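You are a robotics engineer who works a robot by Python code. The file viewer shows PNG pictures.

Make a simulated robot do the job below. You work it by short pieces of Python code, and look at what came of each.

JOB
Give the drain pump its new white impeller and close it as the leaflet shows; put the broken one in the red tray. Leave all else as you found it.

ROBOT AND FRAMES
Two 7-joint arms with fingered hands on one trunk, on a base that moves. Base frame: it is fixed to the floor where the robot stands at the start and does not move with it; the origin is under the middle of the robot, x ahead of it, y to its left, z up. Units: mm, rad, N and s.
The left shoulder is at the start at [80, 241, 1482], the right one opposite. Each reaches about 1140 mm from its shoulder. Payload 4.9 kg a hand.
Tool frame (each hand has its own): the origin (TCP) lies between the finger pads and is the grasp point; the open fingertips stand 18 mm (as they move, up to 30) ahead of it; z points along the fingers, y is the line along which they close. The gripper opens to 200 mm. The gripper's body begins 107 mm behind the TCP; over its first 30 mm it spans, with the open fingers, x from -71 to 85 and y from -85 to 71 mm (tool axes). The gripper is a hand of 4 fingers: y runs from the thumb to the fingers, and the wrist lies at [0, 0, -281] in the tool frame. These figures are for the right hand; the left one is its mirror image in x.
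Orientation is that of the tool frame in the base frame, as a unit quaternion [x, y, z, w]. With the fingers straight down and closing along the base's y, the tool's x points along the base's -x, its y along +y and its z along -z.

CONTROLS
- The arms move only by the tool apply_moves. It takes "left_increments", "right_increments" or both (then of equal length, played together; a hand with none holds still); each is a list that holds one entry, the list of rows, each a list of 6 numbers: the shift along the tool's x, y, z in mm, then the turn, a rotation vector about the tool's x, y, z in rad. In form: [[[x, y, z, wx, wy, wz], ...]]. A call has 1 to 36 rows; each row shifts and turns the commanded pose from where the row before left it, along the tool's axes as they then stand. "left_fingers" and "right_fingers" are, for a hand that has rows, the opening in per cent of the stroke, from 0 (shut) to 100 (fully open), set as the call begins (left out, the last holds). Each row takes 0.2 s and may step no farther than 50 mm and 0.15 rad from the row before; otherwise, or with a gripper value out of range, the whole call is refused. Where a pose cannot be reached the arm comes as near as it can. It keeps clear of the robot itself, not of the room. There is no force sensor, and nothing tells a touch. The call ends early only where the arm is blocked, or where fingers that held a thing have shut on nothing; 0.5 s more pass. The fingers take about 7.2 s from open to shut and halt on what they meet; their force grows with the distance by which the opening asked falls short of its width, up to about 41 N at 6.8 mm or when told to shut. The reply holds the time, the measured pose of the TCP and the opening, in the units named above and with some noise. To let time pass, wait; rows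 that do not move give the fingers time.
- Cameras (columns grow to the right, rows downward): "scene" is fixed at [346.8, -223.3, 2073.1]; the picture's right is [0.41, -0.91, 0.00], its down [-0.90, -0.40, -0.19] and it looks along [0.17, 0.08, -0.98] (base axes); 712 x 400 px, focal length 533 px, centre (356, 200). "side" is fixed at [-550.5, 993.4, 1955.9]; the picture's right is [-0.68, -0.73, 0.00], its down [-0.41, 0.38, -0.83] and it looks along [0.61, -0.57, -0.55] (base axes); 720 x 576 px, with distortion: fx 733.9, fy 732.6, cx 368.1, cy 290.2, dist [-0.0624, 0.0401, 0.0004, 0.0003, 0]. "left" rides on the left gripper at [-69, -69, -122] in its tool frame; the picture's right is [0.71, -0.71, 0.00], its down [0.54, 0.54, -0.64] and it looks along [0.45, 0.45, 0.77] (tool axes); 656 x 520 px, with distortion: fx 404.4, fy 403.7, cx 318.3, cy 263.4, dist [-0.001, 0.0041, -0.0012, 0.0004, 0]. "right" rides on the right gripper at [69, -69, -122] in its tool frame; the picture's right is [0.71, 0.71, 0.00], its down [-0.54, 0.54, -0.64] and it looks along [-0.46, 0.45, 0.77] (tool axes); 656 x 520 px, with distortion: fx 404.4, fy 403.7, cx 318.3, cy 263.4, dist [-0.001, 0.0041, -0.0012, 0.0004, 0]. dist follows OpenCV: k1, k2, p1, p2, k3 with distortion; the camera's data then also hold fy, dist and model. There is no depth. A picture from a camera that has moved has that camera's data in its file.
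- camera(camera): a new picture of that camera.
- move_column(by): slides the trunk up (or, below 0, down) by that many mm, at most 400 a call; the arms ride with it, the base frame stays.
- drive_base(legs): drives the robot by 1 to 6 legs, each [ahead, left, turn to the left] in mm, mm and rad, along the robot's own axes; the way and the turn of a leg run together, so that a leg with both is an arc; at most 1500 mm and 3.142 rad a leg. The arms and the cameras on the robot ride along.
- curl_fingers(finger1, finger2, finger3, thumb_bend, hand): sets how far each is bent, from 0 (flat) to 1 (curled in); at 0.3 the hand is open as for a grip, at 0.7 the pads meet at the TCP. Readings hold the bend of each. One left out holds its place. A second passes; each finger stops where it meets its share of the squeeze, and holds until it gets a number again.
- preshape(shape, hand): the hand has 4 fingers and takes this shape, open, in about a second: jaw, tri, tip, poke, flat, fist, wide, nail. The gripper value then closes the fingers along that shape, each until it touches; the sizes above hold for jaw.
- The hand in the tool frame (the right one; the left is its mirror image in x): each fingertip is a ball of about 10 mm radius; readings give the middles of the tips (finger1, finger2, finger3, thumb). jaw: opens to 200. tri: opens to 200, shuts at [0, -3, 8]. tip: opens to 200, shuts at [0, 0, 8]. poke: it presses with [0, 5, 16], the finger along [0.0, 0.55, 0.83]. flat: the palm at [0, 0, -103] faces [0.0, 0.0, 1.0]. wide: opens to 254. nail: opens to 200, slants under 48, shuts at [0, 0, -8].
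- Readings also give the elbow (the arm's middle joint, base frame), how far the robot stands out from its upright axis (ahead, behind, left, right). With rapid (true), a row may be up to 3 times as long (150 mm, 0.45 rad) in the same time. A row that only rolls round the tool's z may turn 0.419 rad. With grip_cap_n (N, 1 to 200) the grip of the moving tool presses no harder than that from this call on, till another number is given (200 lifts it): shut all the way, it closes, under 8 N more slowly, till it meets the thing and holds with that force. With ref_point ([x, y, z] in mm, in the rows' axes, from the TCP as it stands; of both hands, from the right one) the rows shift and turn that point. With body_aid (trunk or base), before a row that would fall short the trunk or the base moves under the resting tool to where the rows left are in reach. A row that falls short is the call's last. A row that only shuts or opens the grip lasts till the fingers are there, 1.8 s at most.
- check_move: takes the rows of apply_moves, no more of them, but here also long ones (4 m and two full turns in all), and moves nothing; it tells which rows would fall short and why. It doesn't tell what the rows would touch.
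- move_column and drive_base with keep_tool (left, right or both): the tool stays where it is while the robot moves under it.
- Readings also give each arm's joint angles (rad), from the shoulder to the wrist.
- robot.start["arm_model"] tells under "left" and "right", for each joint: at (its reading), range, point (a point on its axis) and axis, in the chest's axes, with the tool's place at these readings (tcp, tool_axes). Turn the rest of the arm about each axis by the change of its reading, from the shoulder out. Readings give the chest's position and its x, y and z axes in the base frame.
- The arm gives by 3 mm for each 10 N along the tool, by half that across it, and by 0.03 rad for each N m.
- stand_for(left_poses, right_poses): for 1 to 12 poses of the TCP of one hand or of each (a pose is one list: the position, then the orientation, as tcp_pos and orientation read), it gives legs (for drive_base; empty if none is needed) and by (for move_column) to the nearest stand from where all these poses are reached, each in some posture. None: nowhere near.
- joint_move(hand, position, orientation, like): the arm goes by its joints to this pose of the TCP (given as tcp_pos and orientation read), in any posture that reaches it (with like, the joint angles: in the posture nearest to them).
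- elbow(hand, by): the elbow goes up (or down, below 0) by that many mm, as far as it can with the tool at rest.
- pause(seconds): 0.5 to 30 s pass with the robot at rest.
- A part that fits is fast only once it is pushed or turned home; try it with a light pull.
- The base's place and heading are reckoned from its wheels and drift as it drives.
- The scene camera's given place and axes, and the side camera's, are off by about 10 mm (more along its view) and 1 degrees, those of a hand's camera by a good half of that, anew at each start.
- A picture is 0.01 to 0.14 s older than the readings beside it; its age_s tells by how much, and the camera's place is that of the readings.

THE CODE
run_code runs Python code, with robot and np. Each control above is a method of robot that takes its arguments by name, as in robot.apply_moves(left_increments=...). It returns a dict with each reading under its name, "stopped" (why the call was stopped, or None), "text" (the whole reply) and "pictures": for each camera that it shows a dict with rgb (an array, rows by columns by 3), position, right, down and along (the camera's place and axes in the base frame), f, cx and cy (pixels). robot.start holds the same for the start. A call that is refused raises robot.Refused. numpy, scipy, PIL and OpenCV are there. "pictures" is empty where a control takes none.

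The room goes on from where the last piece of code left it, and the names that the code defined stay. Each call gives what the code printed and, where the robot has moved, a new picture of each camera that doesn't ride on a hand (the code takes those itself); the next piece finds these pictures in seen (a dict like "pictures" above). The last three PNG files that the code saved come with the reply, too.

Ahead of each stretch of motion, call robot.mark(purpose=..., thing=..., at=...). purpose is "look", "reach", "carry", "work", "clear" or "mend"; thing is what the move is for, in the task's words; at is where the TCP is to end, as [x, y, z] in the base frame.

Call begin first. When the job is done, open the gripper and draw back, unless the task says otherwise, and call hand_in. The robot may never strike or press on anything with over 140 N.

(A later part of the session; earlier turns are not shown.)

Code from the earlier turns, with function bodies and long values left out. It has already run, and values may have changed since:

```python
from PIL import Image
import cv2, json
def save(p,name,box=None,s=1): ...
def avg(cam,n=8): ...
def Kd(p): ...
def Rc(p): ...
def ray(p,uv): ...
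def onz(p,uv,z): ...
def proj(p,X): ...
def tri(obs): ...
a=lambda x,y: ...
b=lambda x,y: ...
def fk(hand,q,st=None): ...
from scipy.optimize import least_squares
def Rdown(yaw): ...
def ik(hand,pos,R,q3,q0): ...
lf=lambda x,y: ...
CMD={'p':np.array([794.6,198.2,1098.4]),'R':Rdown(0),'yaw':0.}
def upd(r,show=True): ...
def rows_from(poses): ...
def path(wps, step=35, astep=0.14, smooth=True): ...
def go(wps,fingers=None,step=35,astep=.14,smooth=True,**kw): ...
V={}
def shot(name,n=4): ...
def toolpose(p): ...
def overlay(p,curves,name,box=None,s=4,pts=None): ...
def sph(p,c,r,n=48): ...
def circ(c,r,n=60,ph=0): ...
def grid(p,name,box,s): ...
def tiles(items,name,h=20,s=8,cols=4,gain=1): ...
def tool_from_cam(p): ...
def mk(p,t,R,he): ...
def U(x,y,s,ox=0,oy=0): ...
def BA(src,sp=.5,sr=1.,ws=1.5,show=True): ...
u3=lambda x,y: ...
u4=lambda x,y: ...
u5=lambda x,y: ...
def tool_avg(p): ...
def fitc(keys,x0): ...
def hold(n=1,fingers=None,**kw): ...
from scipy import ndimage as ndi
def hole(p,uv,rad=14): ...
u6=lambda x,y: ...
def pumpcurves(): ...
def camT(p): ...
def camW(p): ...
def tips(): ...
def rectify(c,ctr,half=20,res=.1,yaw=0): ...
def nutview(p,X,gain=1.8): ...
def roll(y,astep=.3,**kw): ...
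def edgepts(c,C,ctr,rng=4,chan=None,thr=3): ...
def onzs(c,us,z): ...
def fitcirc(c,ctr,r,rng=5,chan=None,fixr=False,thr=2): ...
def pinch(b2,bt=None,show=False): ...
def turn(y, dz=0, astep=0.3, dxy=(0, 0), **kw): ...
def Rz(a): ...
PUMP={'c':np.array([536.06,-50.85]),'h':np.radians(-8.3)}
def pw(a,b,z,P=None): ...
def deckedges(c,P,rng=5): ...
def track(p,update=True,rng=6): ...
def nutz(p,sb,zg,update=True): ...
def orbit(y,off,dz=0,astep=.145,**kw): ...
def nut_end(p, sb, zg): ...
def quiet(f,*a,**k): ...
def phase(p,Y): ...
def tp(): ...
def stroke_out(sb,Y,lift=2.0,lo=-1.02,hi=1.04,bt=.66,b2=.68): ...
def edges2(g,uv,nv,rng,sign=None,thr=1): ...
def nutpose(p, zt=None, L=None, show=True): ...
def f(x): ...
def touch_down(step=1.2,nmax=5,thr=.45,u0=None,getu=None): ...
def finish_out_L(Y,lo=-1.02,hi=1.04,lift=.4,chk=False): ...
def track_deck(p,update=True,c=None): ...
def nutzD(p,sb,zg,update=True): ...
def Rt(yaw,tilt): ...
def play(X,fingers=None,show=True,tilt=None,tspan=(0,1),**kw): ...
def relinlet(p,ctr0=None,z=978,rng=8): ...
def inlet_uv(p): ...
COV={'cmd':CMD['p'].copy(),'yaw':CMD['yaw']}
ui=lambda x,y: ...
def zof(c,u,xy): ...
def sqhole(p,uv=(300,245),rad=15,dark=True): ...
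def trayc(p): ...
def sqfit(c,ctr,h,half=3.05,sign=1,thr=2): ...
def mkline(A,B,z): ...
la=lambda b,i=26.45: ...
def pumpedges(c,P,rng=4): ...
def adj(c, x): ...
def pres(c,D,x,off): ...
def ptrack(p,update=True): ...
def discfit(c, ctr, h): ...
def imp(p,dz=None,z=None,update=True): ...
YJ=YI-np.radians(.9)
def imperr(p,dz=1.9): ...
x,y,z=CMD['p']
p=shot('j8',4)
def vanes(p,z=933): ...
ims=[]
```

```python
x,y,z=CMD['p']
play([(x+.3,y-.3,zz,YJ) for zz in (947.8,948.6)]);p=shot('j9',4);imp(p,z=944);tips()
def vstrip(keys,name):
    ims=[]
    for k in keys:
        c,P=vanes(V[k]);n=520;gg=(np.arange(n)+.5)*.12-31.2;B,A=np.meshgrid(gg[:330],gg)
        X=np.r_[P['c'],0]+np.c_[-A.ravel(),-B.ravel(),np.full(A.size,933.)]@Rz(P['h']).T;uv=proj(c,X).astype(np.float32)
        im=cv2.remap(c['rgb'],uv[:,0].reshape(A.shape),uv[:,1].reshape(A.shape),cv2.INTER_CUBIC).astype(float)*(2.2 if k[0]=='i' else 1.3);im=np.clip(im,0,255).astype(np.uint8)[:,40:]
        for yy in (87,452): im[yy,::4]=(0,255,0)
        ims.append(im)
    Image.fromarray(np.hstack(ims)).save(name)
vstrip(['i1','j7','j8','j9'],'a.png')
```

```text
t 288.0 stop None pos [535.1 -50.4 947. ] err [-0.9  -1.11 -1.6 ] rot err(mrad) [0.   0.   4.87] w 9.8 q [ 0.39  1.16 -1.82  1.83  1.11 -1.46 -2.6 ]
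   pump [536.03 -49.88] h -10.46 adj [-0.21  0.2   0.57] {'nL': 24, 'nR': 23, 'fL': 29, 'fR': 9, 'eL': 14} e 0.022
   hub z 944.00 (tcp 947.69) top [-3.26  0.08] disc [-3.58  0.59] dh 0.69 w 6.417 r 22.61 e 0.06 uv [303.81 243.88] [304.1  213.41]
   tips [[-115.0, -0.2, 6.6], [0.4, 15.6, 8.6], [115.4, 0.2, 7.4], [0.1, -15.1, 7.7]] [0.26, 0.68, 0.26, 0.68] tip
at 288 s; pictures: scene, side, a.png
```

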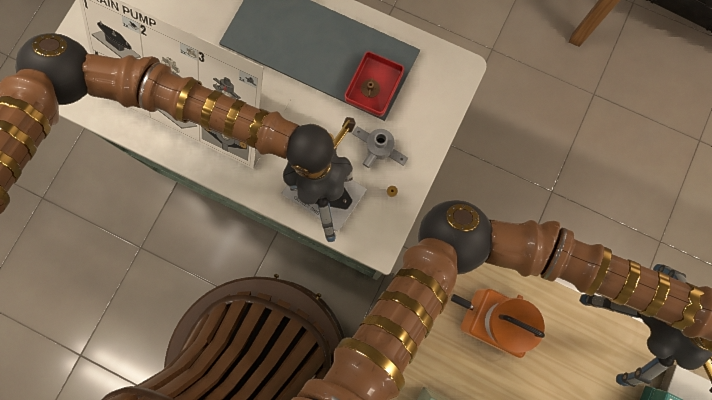

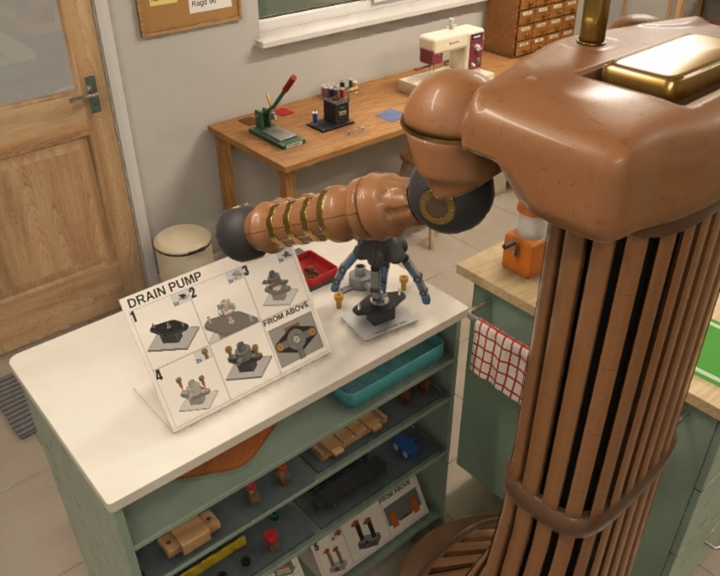

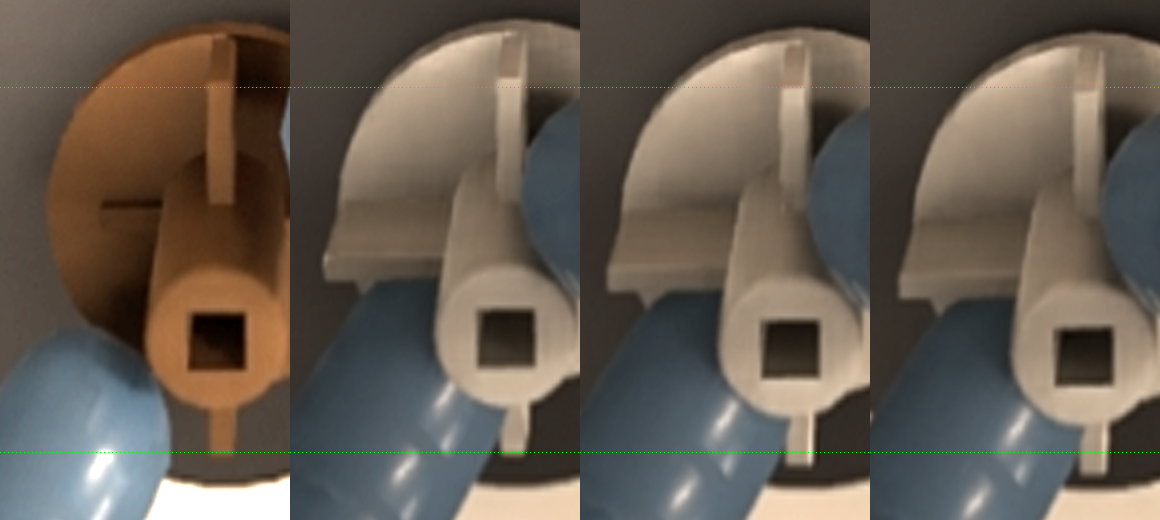

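```python
x,y,z=CMD['p']
play([(x,y+.2,zz,YJ) for zz in (951,954,957,960,962.5,963.5)],grip_cap_n=28);p=shot('j10',4);e,zt=imperr(p);tips()
```

```text
t 289.5 stop None pos [535.5 -48.8 962.2] err [-0.5   0.29 -1.3 ] rot err(mrad) [0.   0.   4.87] w 10.0 q [ 0.39  1.18 -1.8   1.85  1.12 -1.47 -2.59]
   pump [536.32 -48.58] h -10.42 adj [-0.3  -0.11  0.13] {'nL': 23, 'nR': 22, 'fL': 32, 'eL': 14} e 0.035
   hub z 959.89 (tcp 961.79) top [-2.11  0.08] disc [-0.98 -0.14] dh -0.03 w 6.356 r 23.10 e 0.04 uv [303.11 244.68] [305.07 210.91]
   error a,b [ 0.37 -0.39]
   tips [[-115.7, -0.7, 6.4], [0.2, 15.5, 7.2], [115.4, 0.1, 6.0], [0.1, -15.1, 7.7]] [0.26, 0.68, 0.26, 0.67] tip
at 289 s; pictures: scene, side
```

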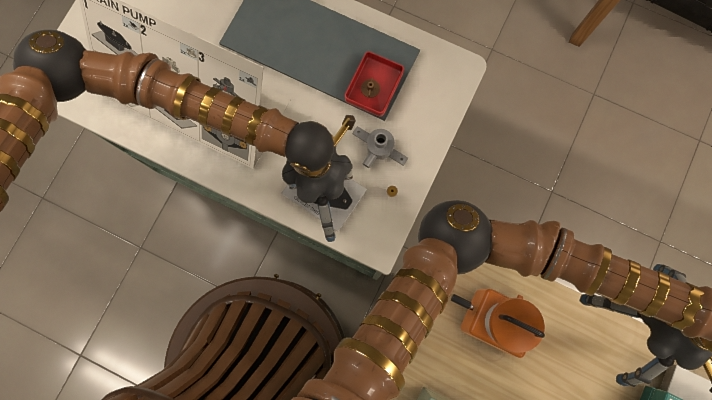

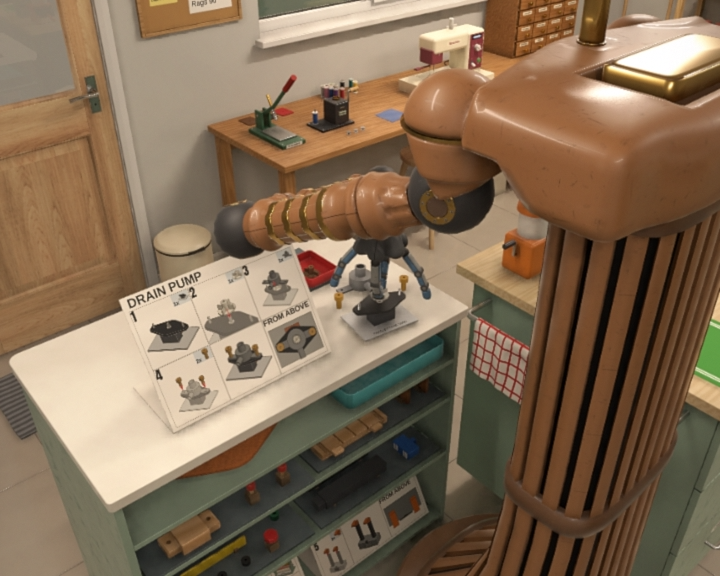

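```python
x,y,z=CMD['p'];x-=.35;y+=.3
play([(x,y,zz,YJ) for zz in (962,960.5,959,957,954.5,952,949.5,947.5,946.5)]);p=shot('j11',3);e,zt=imperr(p)
if zt<947:
    play([(x,y,zz,YJ) for zz in (944.5,942.5,940.5,939,938)]);p=shot('j12',4);imp(p,z=944);tips()
    vstrip(['i1','j7','j11','j12'],'a.png')
```

```text
t 291.4 stop None pos [536.3 -47.9 944.9] err [ 0.65  0.89 -1.6 ] rot err(mrad) [1.91 0.58 2.96] w 10.0 q [ 0.39  1.16 -1.82  1.83  1.1  -1.46 -2.6 ]
   pump [536.75 -48.87] h -10.46 adj [0.68 0.6  0.91] {'nL': 25, 'nR': 26, 'fL': 29, 'fR': 9, 'eL': 14} e 0.036
   hub z 944.07 (tcp 945.97) top [-2.49  0.69] disc [-2.88  0.7 ] dh 0.65 w 6.372 r 22.26 e 0.08 uv [303.27 244.88] [304.81 214.09]
   error a,b [-1.53  0.45]
t 292.7 stop None pos [536.4 -49.2 942.8] err [ 0.75 -0.41  4.8 ] rot err(mrad) [0.   0.   2.96] w 11.7 q [ 0.39  1.16 -1.82  1.82  1.1  -1.45 -2.61]
   pump [536.34 -48.89] h -10.47 adj [-0.44  0.28 -0.03] {'nL': 25, 'nR': 24, 'fL': 29, 'fR': 10, 'eL': 14} e 0.035
   hub z 944.00 (tcp 942.66) top [-1.36  0.1 ] disc [-0.81  0.1 ] dh 0.88 w 6.186 r 23.07 e 0.03 uv [302.65 248.01] [304.18 214.5 ]
   tips [[-114.2, 0.4, 6.4], [1.9, 13.6, 7.9], [115.4, 0.1, 6.0], [-0.6, -14.1, 7.0]] [0.27, 0.69, 0.26, 0.67] tip
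at 293 s; pictures: scene, side, a.png
```

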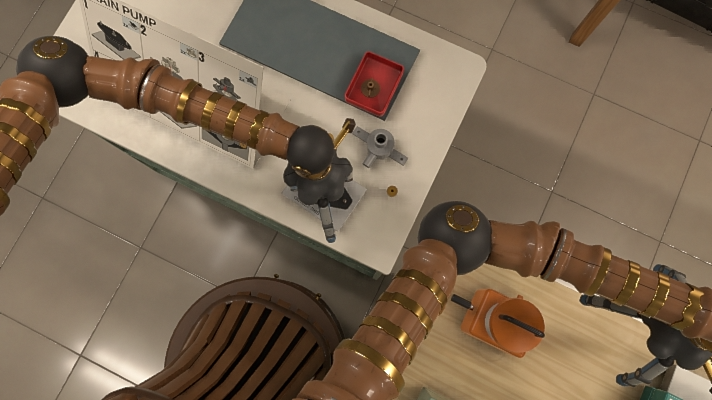

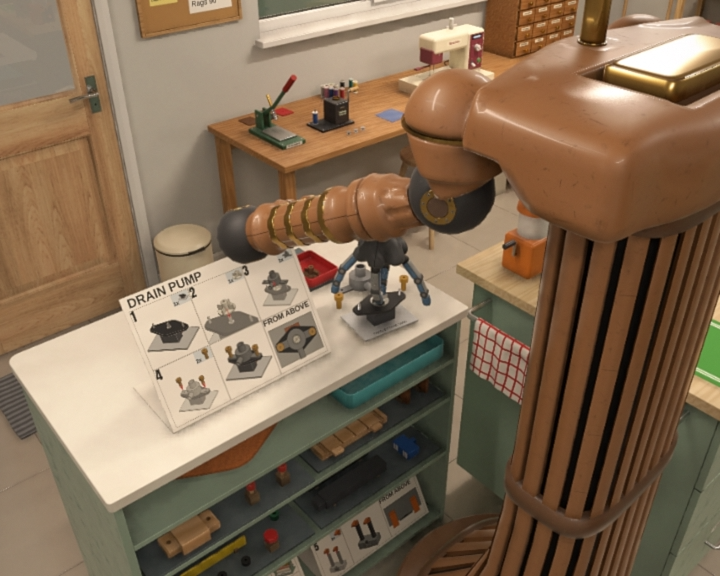

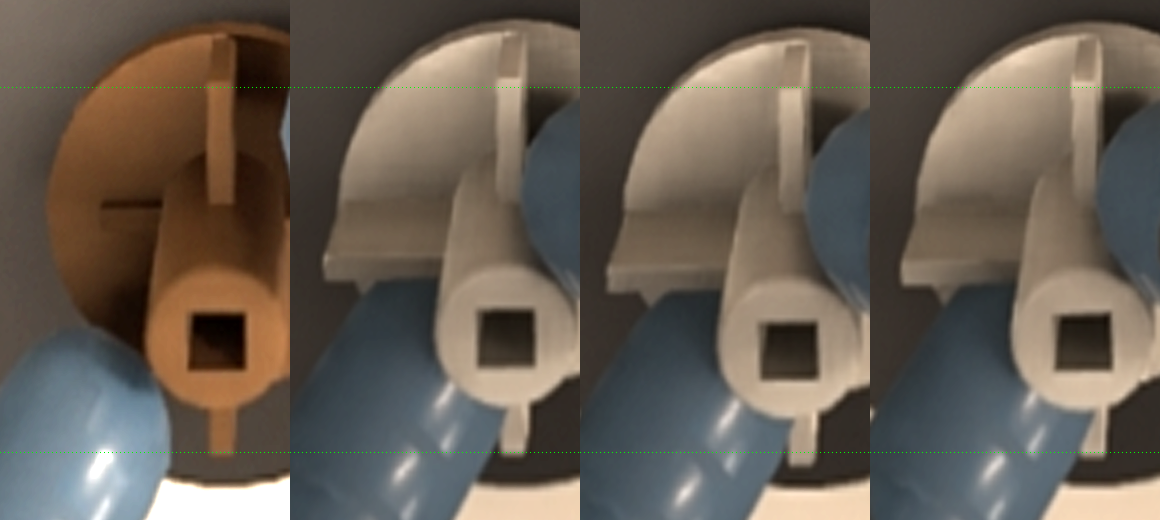

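```python
robot.mark(purpose='clear',thing='new white impeller',at=[536,-49,985])
x,y,z=CMD['p']
play([(x,y,941,YJ),(x,y,942.5,YJ)]+[(x,y,942.5,YJ)]*4,fingers=14,grip_cap_n=12);tips()
p=shot('j13',4);imp(p,z=944);vstrip(['i1','j12','j13'],'a.png');save(p,'b.png',(130,40,490,340),3)
```

```text
t 294.3 stop None pos [535.2 -49.7 940.8] err [-0.45 -0.91 -1.7 ] rot err(mrad) [1.33 2.5  4.87] w 29.3 q [ 0.39  1.16 -1.82  1.82  1.1  -1.45 -2.6 ]
   tips [[-146.4, -0.1, -13.2], [0.3, 25.0, 7.6], [145.5, -0.3, -12.9], [0.5, -23.6, 8.6]] [0.0, 0.64, 0.0, 0.64] tip
   pump [536.72 -48.76] h -10.43 adj [0.07 0.24 0.26] {'nL': 24, 'nR': 20, 'fL': 26, 'fR': 29, 'eL': 14} e 0.010
   hub z 944.00 (tcp 941.78) top [-0.97 -0.12] disc [-1.91  0.16] dh 0.80 w 6.259 r 22.55 e 0.05 uv [303.98 248.38] [304.89 217.58]
at 294 s; pictures: scene, side, a.png, b.png
```

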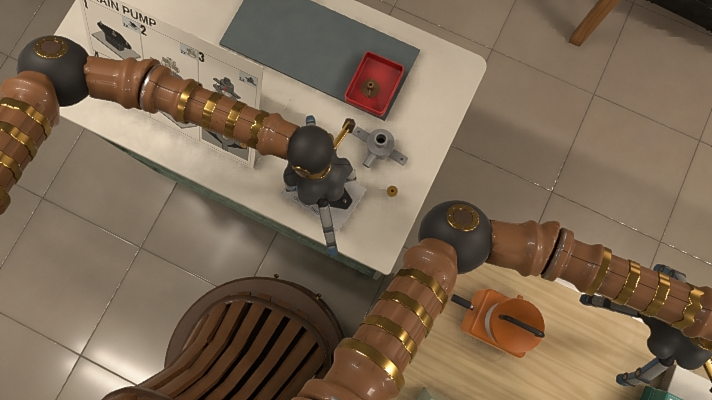

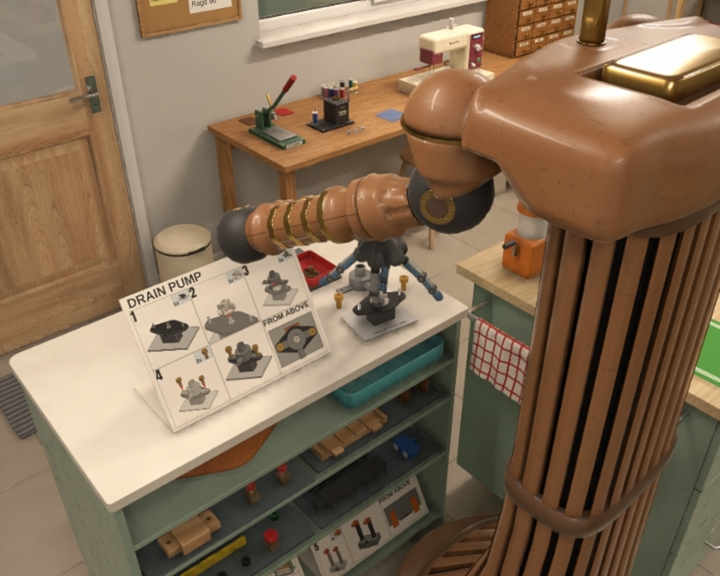

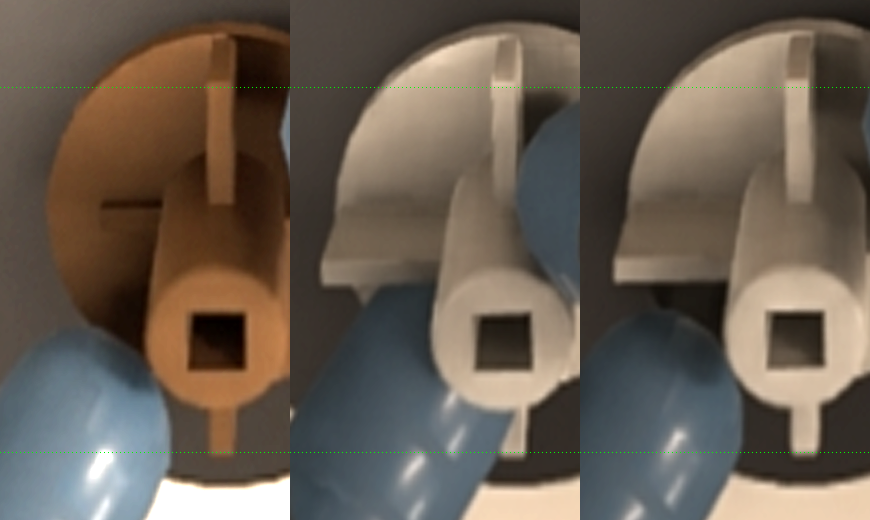

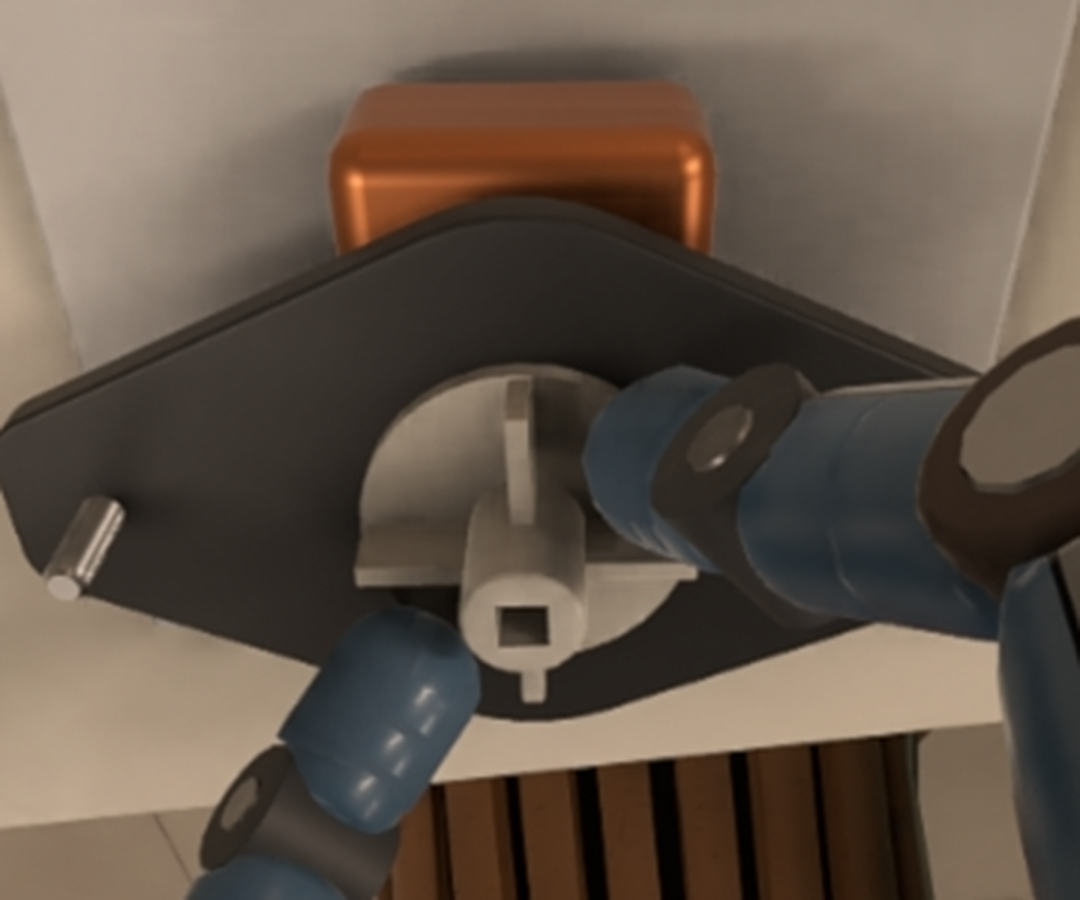

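```python
robot.mark(purpose='reach',thing='pump cover',at=[690,-125,917])
x,y,z=CMD['p'];YC=COV['yaw'];cx,cy,cz=COV['cmd']+[-.3,.6,0]
X=np.vstack([path([(x,y,972,YJ),(570,-66,982,YJ+.2),(670,-116,975,YC),(cx,cy,945,YC)],step=20),[[cx,cy,934,YC],[cx,cy,925,YC],[cx,cy,cz,YC]]])
play(X,fingers=21);tips();p=shot('k0',3);ctr,d=relinlet(p,[690,-125],919.5);save(p,'a.png',None,1.5)
```

```text
t 297.7 stop None pos [ 689.4 -123.2  917.8] err [-0.3  1.2 -1.9] rot err(mrad) [ 2.56 -3.08  3.93] w 41.0 q [ 0.08  1.11 -1.57  1.2   1.13 -1.41 -2.17]
   tips [[-143.7, 0.3, -11.1], [-0.3, 30.4, 7.9], [146.3, -0.1, -13.4], [0.2, -31.3, 8.2]] [0.0, 0.62, 0.0, 0.62] tip
   inlet [ 689.75 -123.41  919.5 ] r 11.21 72 rel [0.56 0.15 2.26] tool [-0.26 -0.53 -2.26]
at 298 s; pictures: scene, side, a.png
```

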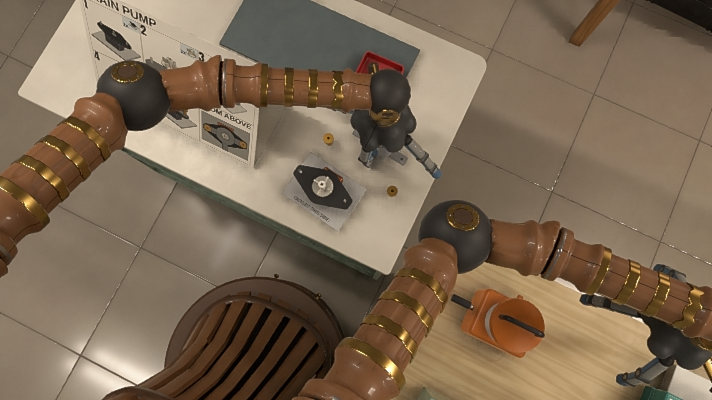

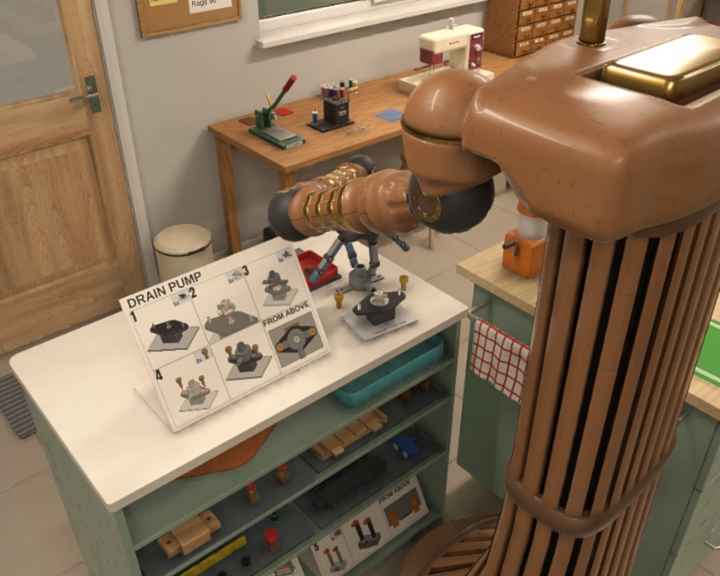

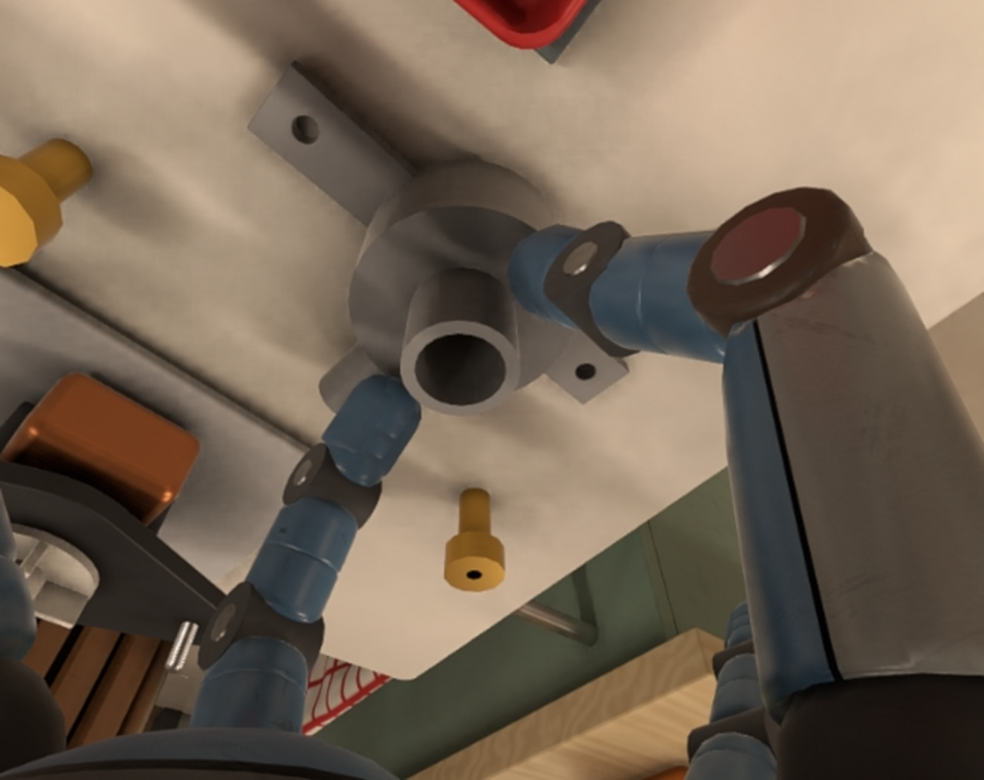

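```python
hold(1,0,grip_cap_n=12);tips();p=shot('k1',3);relinlet(p,[690,-125],919.5)
robot.mark(purpose='carry',thing='pump cover',at=[536,-50,976])
x,y,z=CMD['p'];tx,ty=536.3,-49.7
X=np.vstack([[[x,y,z+4,YC],[x,y,z+12,YC]]]);keep=CMD['p'].copy();CMD['p']=X[-1][:3].copy()
X=np.vstack([X,path([(x-4,y+2,990,YC),(620,-90,1030,YC),(tx+8,ty-4,1030,YC),(tx,ty,1018,YC)],step=20),[[tx,ty,1010,YC],[tx,ty,1003,YC],[tx,ty,998,YC],[tx,ty,996,YC]]]);CMD['p']=keep
play(X);tips();p=shot('k2',6)
Image.fromarray(np.hstack([grid(V[k],None,(140,15,440,300),2.5) for k in ['c3','k2']])).save('a.png')
Image.fromarray(np.clip(1.6*np.hstack([grid(V[k],None,(150,20,270,140),4) for k in ['c2','c3','k2']]),0,255).astype(np.uint8)).save('b.png')
```

```text
t 299.2 stop None pos [ 689.3 -123.1  918. ] err [-0.4  1.3 -1.7] rot err(mrad) [ 2.56 -3.08  3.93] w 25.9 q [ 0.08  1.11 -1.57  1.2   1.13 -1.41 -2.17]
   tips [[-132.5, -0.3, -1.3], [-0.1, 21.9, 8.2], [132.4, 0.2, -4.6], [-0.5, -21.9, 8.5]] [0.14, 0.65, 0.14, 0.64] tip
   inlet [ 688.17 -123.44  919.5 ] r 11.30 72 rel [-0.9  -0.03  2.09] tool [ 0.19  0.87 -2.1 ]
t 303.5 stop None pos [536.1 -50.8 993.6] err [-0.2 -1.1 -2.4] rot err(mrad) [ 2.56 -3.08  3.93] w 25.8 q [ 0.41  1.12 -1.69  1.89  1.1  -1.61 -1.82]
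   tips [[-117.8, 0.5, 6.0], [-1.5, 21.9, 7.6], [118.2, -0.2, 5.8], [-0.5, -23.2, 8.5]] [0.25, 0.65, 0.24, 0.65] tip
at 304 s; pictures: scene, side, a.png, b.png
```

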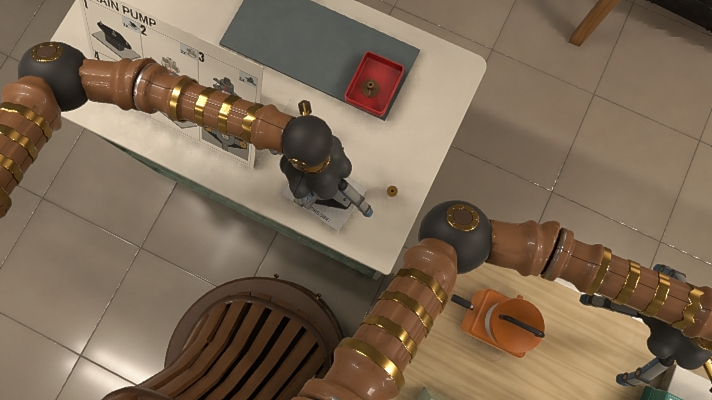

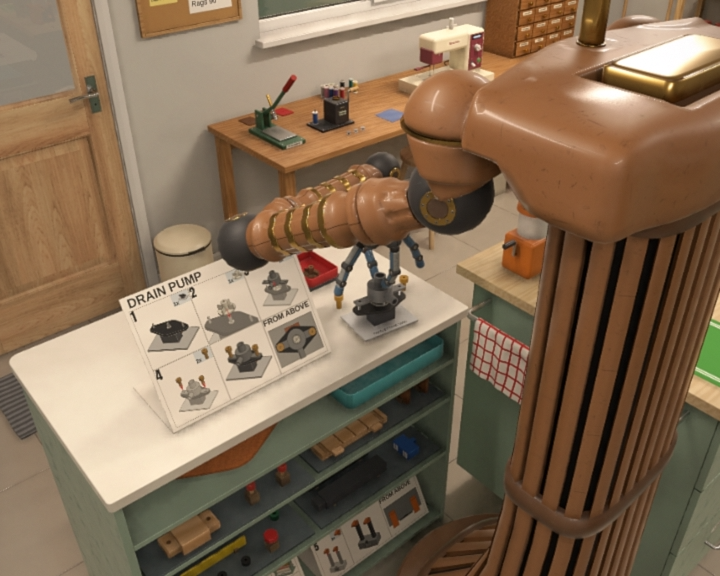

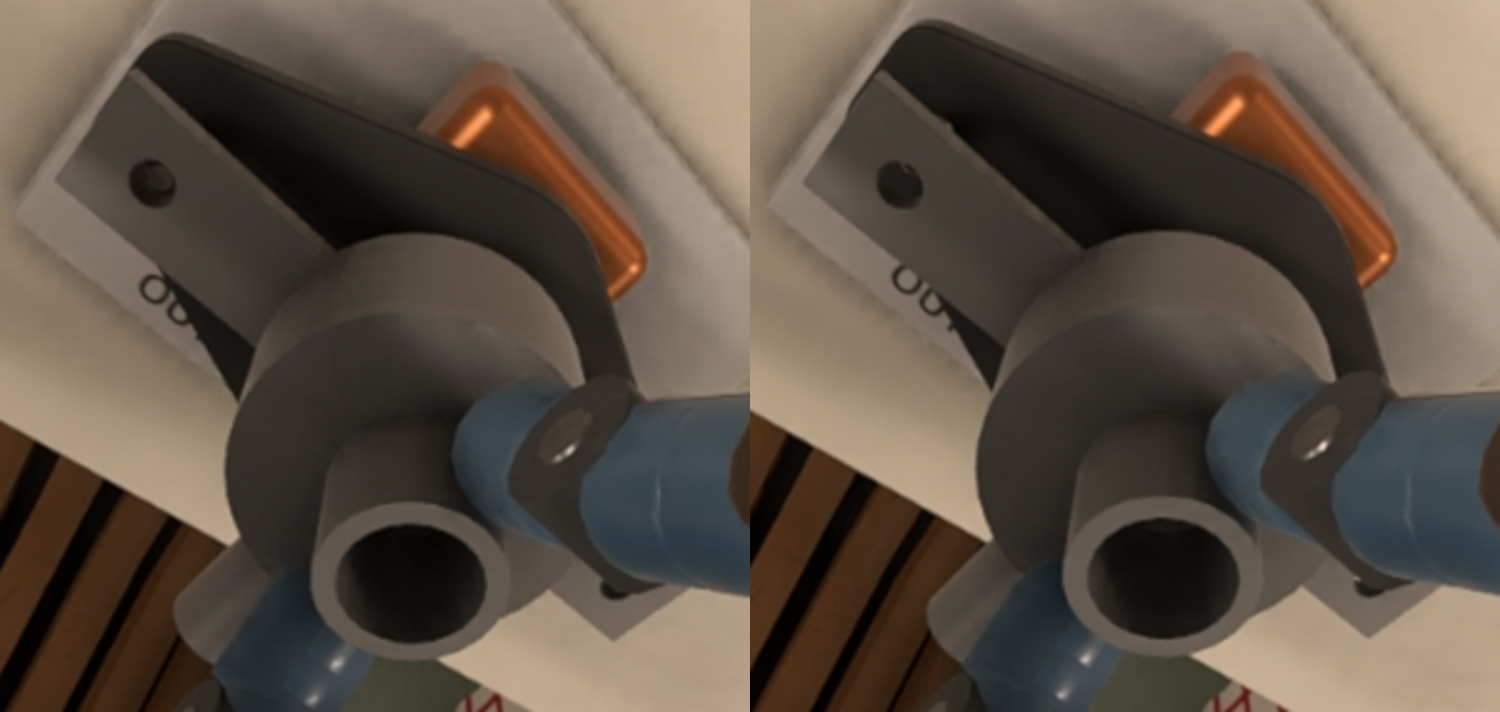

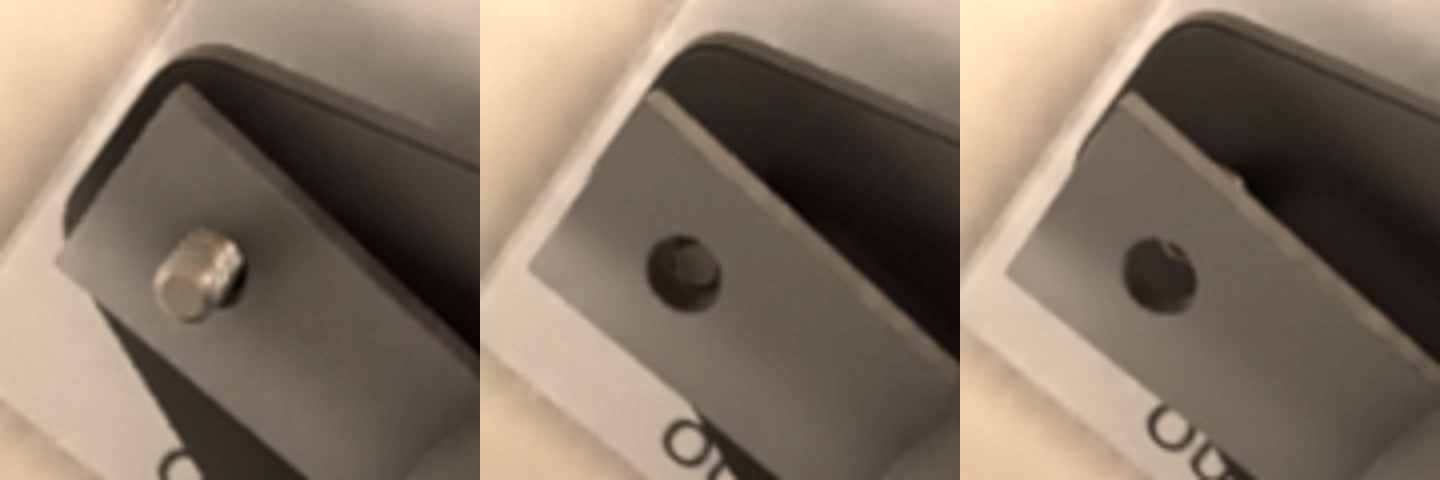

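```python
def gray(p): return ndi.gaussian_filter(p['rgb'].astype(np.float32).mean(2),.6)
def match(pa,pb,u,h=9,sr=10,ub=None,A=np.eye(2)):
    ga,gb=gray(pa),gray(pb);ub=np.array(u if ub is None else ub,float);s=4
    def patch(g,c,h,A):
        t=np.arange(-h*s,h*s+1)/s;X,Y=np.meshgrid(t,t);return cv2.remap(g,(c[0]+A[0,0]*X+A[0,1]*Y).astype(np.float32),(c[1]+A[1,0]*X+A[1,1]*Y).astype(np.float32),cv2.INTER_CUBIC)
    gm=lambda a:np.hypot(ndi.sobel(a,0),ndi.sobel(a,1)).astype(np.float32)
    R=cv2.matchTemplate(gm(patch(gb,ub,h+sr,np.eye(2))),gm(patch(ga,u,h,A)),cv2.TM_CCOEFF_NORMED);iy,ix=np.unravel_index(R.argmax(),R.shape)
    return ub+np.array([ix,iy])/s-sr,R.max()
uc=lambda x,y:np.array(U(x,y,3,120,20))
PF=[(uc(262,32),915),(uc(650,62),875),(uc(833,300),895),(uc(80,240),866),(uc(1032,375),866),(uc(722,222),915),(uc(245,332),866),(uc(625,140),898)]
def coverr(p,ref='c3'):
    pr=V[ref];cr=camW(pr);c=camW(p);X=np.array([onz(cr,u,z) for u,z in PF]);M=[match(pr,p,u,ub=proj(c,x)[0],sr=6) for (u,z),x in zip(PF,X)];us=np.array([m[0] for m in M])
    def cam(x):
        q=adj(c,[x[2],x[4],x[5]]);R=Rz(x[3]/1000);t=q['T'][0];q['position']=t+R@(q['position']-t)+[x[0],x[1],0];q['right'],q['down'],q['along']=(R@Rc(q)).T;q['T']=(t+[x[0],x[1],0],R@q['T'][1]);return q
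    r=least_squares(lambda x:np.r_[((proj(cam(x),X)-us)/.25).ravel(),x[:3]/1.5,x[3]/5,x[4:]/3],np.zeros(6),loss='soft_l1');q=cam(r.x)
    print('   fit',r.x,'res',np.abs(r.fun[:-6]).reshape(-1,2).max(1)*.25)
    dz=q['T'][0][2]-cr['T'][0][2];out=[]
    for u,z in [(uc(243,205),938),(uc(795,745),938)]:
        ub,sc=match(pr,p,u,h=11 if u[0]<250 else 6,sr=5);out.append((onz(q,ub,z+dz)-onz(cr,u,z))[:2]);print('   cover pt',ub-u,'%.2f'%sc,'err',out[-1])
    print('   above ref by %.2f'%dz,' inlet in hand',inlet_uv(p)-inlet_uv(pr));return np.array(out),dz
E2,dz=coverr(V['k2'])
print('c2 vs c3');coverr(V['c2'])
```

```text
fit [ 0.08  0.63  0.22 -0.66  0.43 -0.97] res [0.44 0.26 0.24 0.15 0.15 1.07 0.08 0.65]
   cover pt [-1.    0.75] 0.89 err [-2.22 -0.52]
   cover pt [ 2. -1.] 0.99 err [ 0.11 -1.03]
   above ref by 2.91  inlet in hand [ 0.98 -2.04]
c2 vs c3
   fit [ 0.22  0.22 -0.39  2.35 -5.18 -0.37] res [0.78 0.12 0.27 0.16 1.32 1.52 0.26 0.6 ]
   cover pt [-0.75 -5.  ] 0.17 err [0.11 0.68]
   cover pt [-5. -4.] 0.56 err [-0.97  3.62]
   above ref by -15.77  inlet in hand [0.69 0.2 ]
at 304 s; pictures: none, as the robot has not moved
```

```python
def covfix(E2,down,g=1):
    m=E2.mean(0);a=Rz(PUMP['h'])[:2,0];rot=((E2[0]-E2[1])@a)/120
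    return np.r_[CMD['p'][:2]-g*m,CMD['p'][2]-down,CMD['yaw']+g*rot]
w=covfix(E2,2.2);play([(w+np.r_[CMD['p'],CMD['yaw']])/2,w]);p=shot('k3',6);E2,dz=coverr(p)
Image.fromarray(np.clip(1.6*np.vstack([np.hstack([grid(V[k],None,bx,4) for k in ['c3','k3']]) for bx in [(150,20,270,140),(330,200,450,290)]]),0,255).astype(np.uint8)).save('b.png')
```

```text
t 304.4 stop None pos [538.4 -49.5 993.3] err [ 1.05 -0.58 -0.5 ] rot err(mrad) [4.37 0.97 0.97] w 24.5 q [ 0.4   1.12 -1.69  1.88  1.1  -1.6  -1.85]
   fit [ 0.14  0.25 -1.12  2.56 -2.44 -1.48] res [0.43 0.39 0.23 0.16 0.22 0.63 0.08 0.45]
   cover pt [1.   0.75] 0.90 err [ 1.52 -0.37]
   cover pt [ 2.75 -0.25] 0.98 err [ 0.48 -0.37]
   above ref by 0.83  inlet in hand [ 0.56 -1.71]
at 304 s; pictures: scene, side, b.png
```

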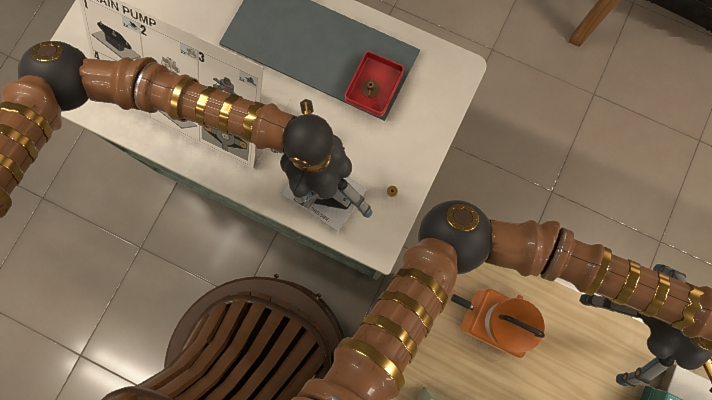

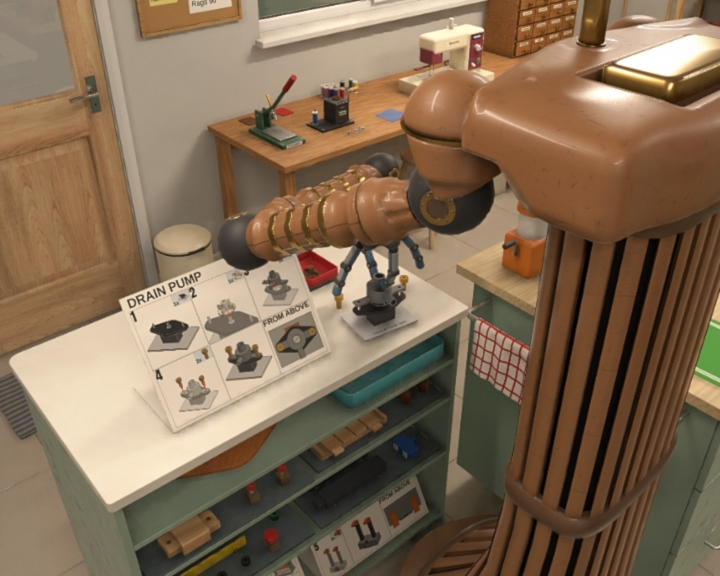

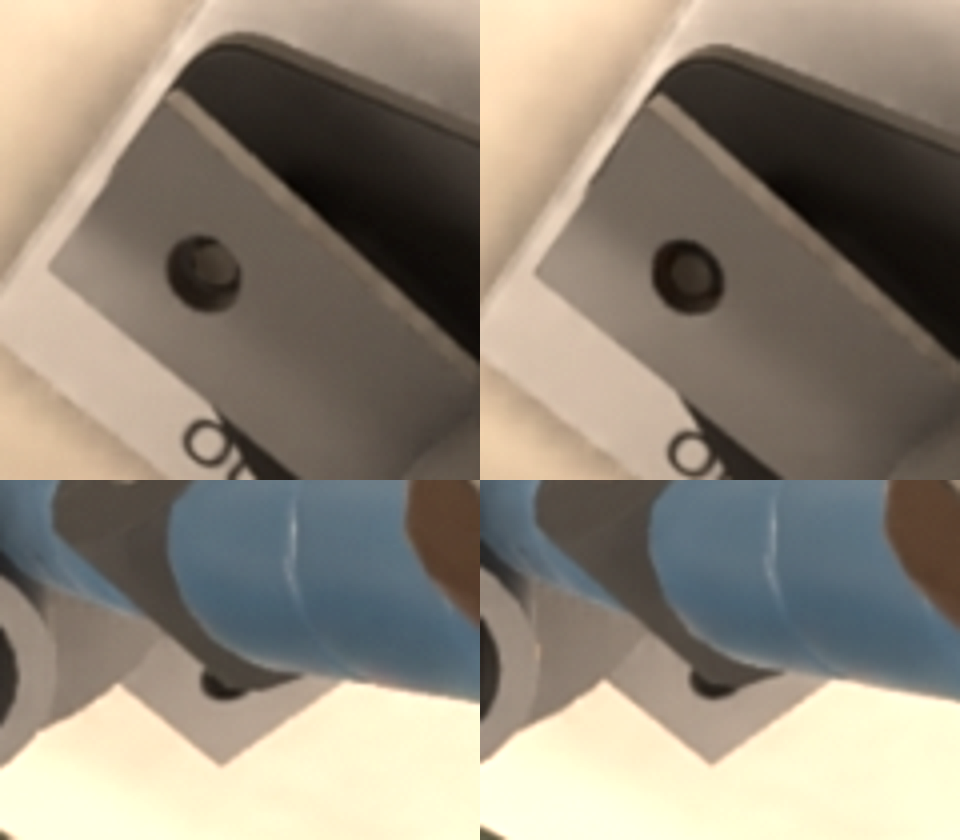

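```python
w=covfix(E2,1.0,.5);play([w,w-[0,0,1.5,0],w-[0,0,3,0],w-[0,0,4.5,0],w-[0,0,6,0]]);p=shot('k4',4);E2,dz=coverr(p)
Image.fromarray(np.clip(1.6*np.vstack([np.hstack([grid(V[k],None,bx,4) for k in ['c2','k4']]) for bx in [(150,20,270,140),(330,200,450,290)]]),0,255).astype(np.uint8)).save('b.png')
```

```text
t 305.6 stop None pos [537.8 -49.1 984.5] err [ 0.94 -0.36 -2.3 ] rot err(mrad) [ 2.81 -0.28  1.07] w 24.2 q [ 0.41  1.11 -1.7   1.87  1.09 -1.59 -1.85]
   fit [-0.69  0.06 -1.27  3.51  0.31  0.22] res [0.63 0.86 0.46 0.07 4.17 0.95 0.08 0.58]
   cover pt [3. 2.] 0.20 err [-0.07 -1.11]
   cover pt [5.   1.25] 0.98 err [-0.5  -2.19]
   above ref by -7.03  inlet in hand [ 0.17 -1.83]
at 306 s; pictures: scene, side, b.png
```

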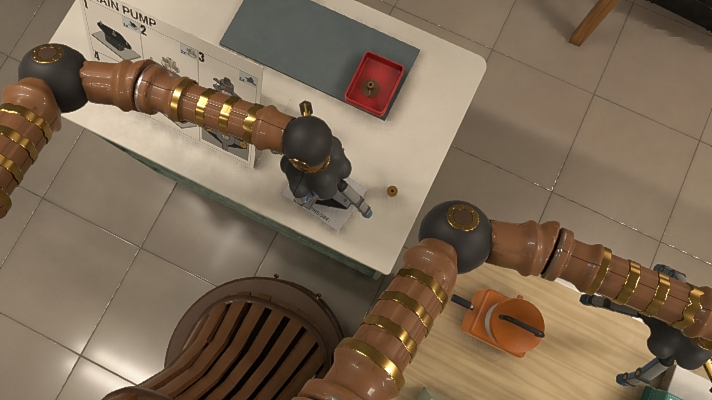

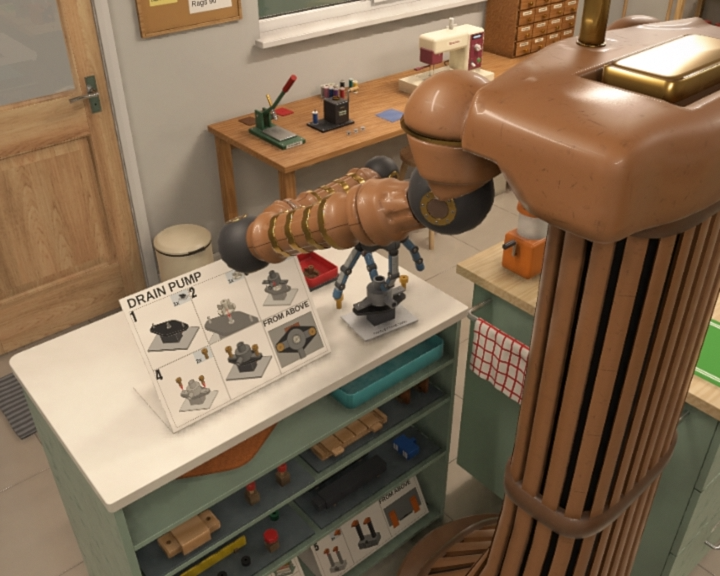

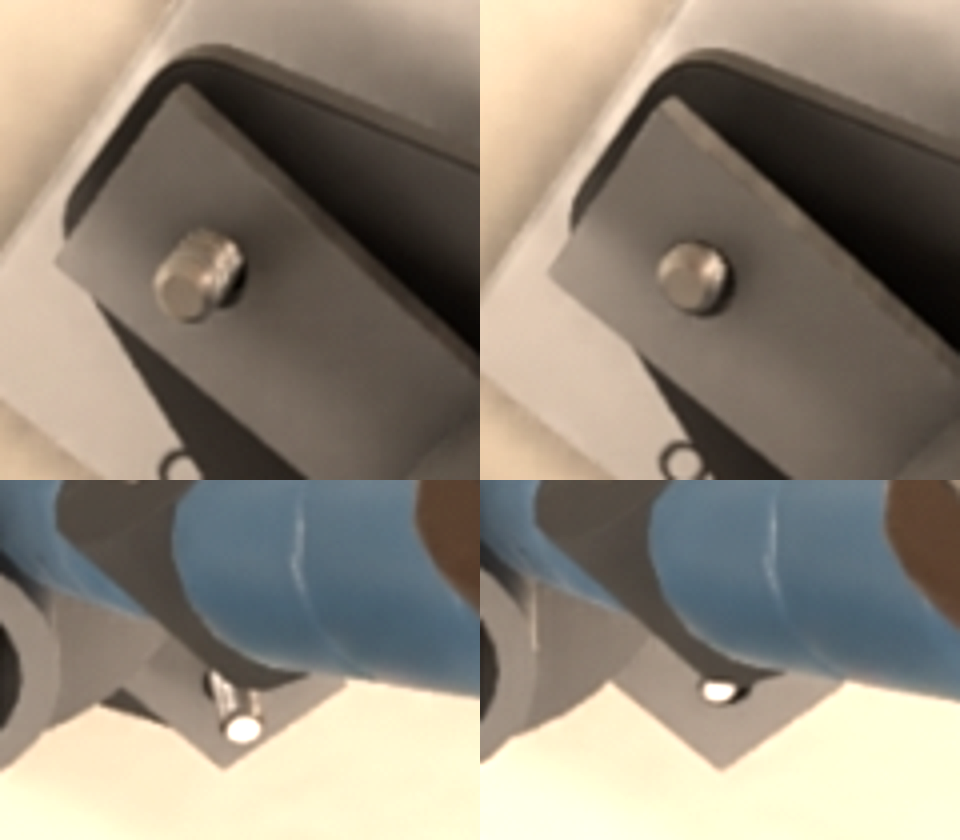

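```python
x,y,z=CMD['p'];yw=CMD['yaw']
play([(x-.2,y+.2,zz,yw) for zz in (984,981,978.5,976.5,975,974.3)]);p=shot('k5',3);print(inlet_uv(p)-inlet_uv(V['k4']))
robot.mark(purpose='clear',thing='pump cover',at=[536,-49,1010])
hold(1,21);tips();p=shot('k6',4);relinlet(p);relinlet(V['c1'])
Image.fromarray(np.clip(1.4*np.hstack([grid(V[k],None,(150,15,440,290),2.6) for k in ['c1','k6']]),0,255).astype(np.uint8)).save('a.png')
```

```text
t 307.3 stop None pos [538.3 -49.5 974.2] err [ 1.64 -0.96 -0.1 ] rot err(mrad) [ 2.81 -0.28  1.07] w 25.3 q [ 0.41  1.1  -1.71  1.86  1.08 -1.58 -1.86]
[-0.16  3.22]
t 308.8 stop None pos [536.3 -49.7 973.5] err [-0.36 -1.16 -0.8 ] rot err(mrad) [ 2.81 -0.28  5.43] w 41.5 q [ 0.41  1.1  -1.72  1.86  1.07 -1.58 -1.85]
   tips [[-144.7, 0.0, -11.8], [0.0, 31.8, 7.7], [144.7, -0.1, -12.6], [0.8, -30.0, 8.5]] [0.0, 0.62, 0.0, 0.62] tip
   inlet [535.94 -49.22 978.  ] r 11.26 72 rel [-0.45 -0.16  4.63] tool [ 0.24  0.41 -4.63]
   inlet [536.23 -50.24 978.  ] r 11.16 72 rel [ 0.8  -0.04  2.02] tool [-0.11 -0.79 -2.02]
at 309 s; pictures: scene, side, a.png
```

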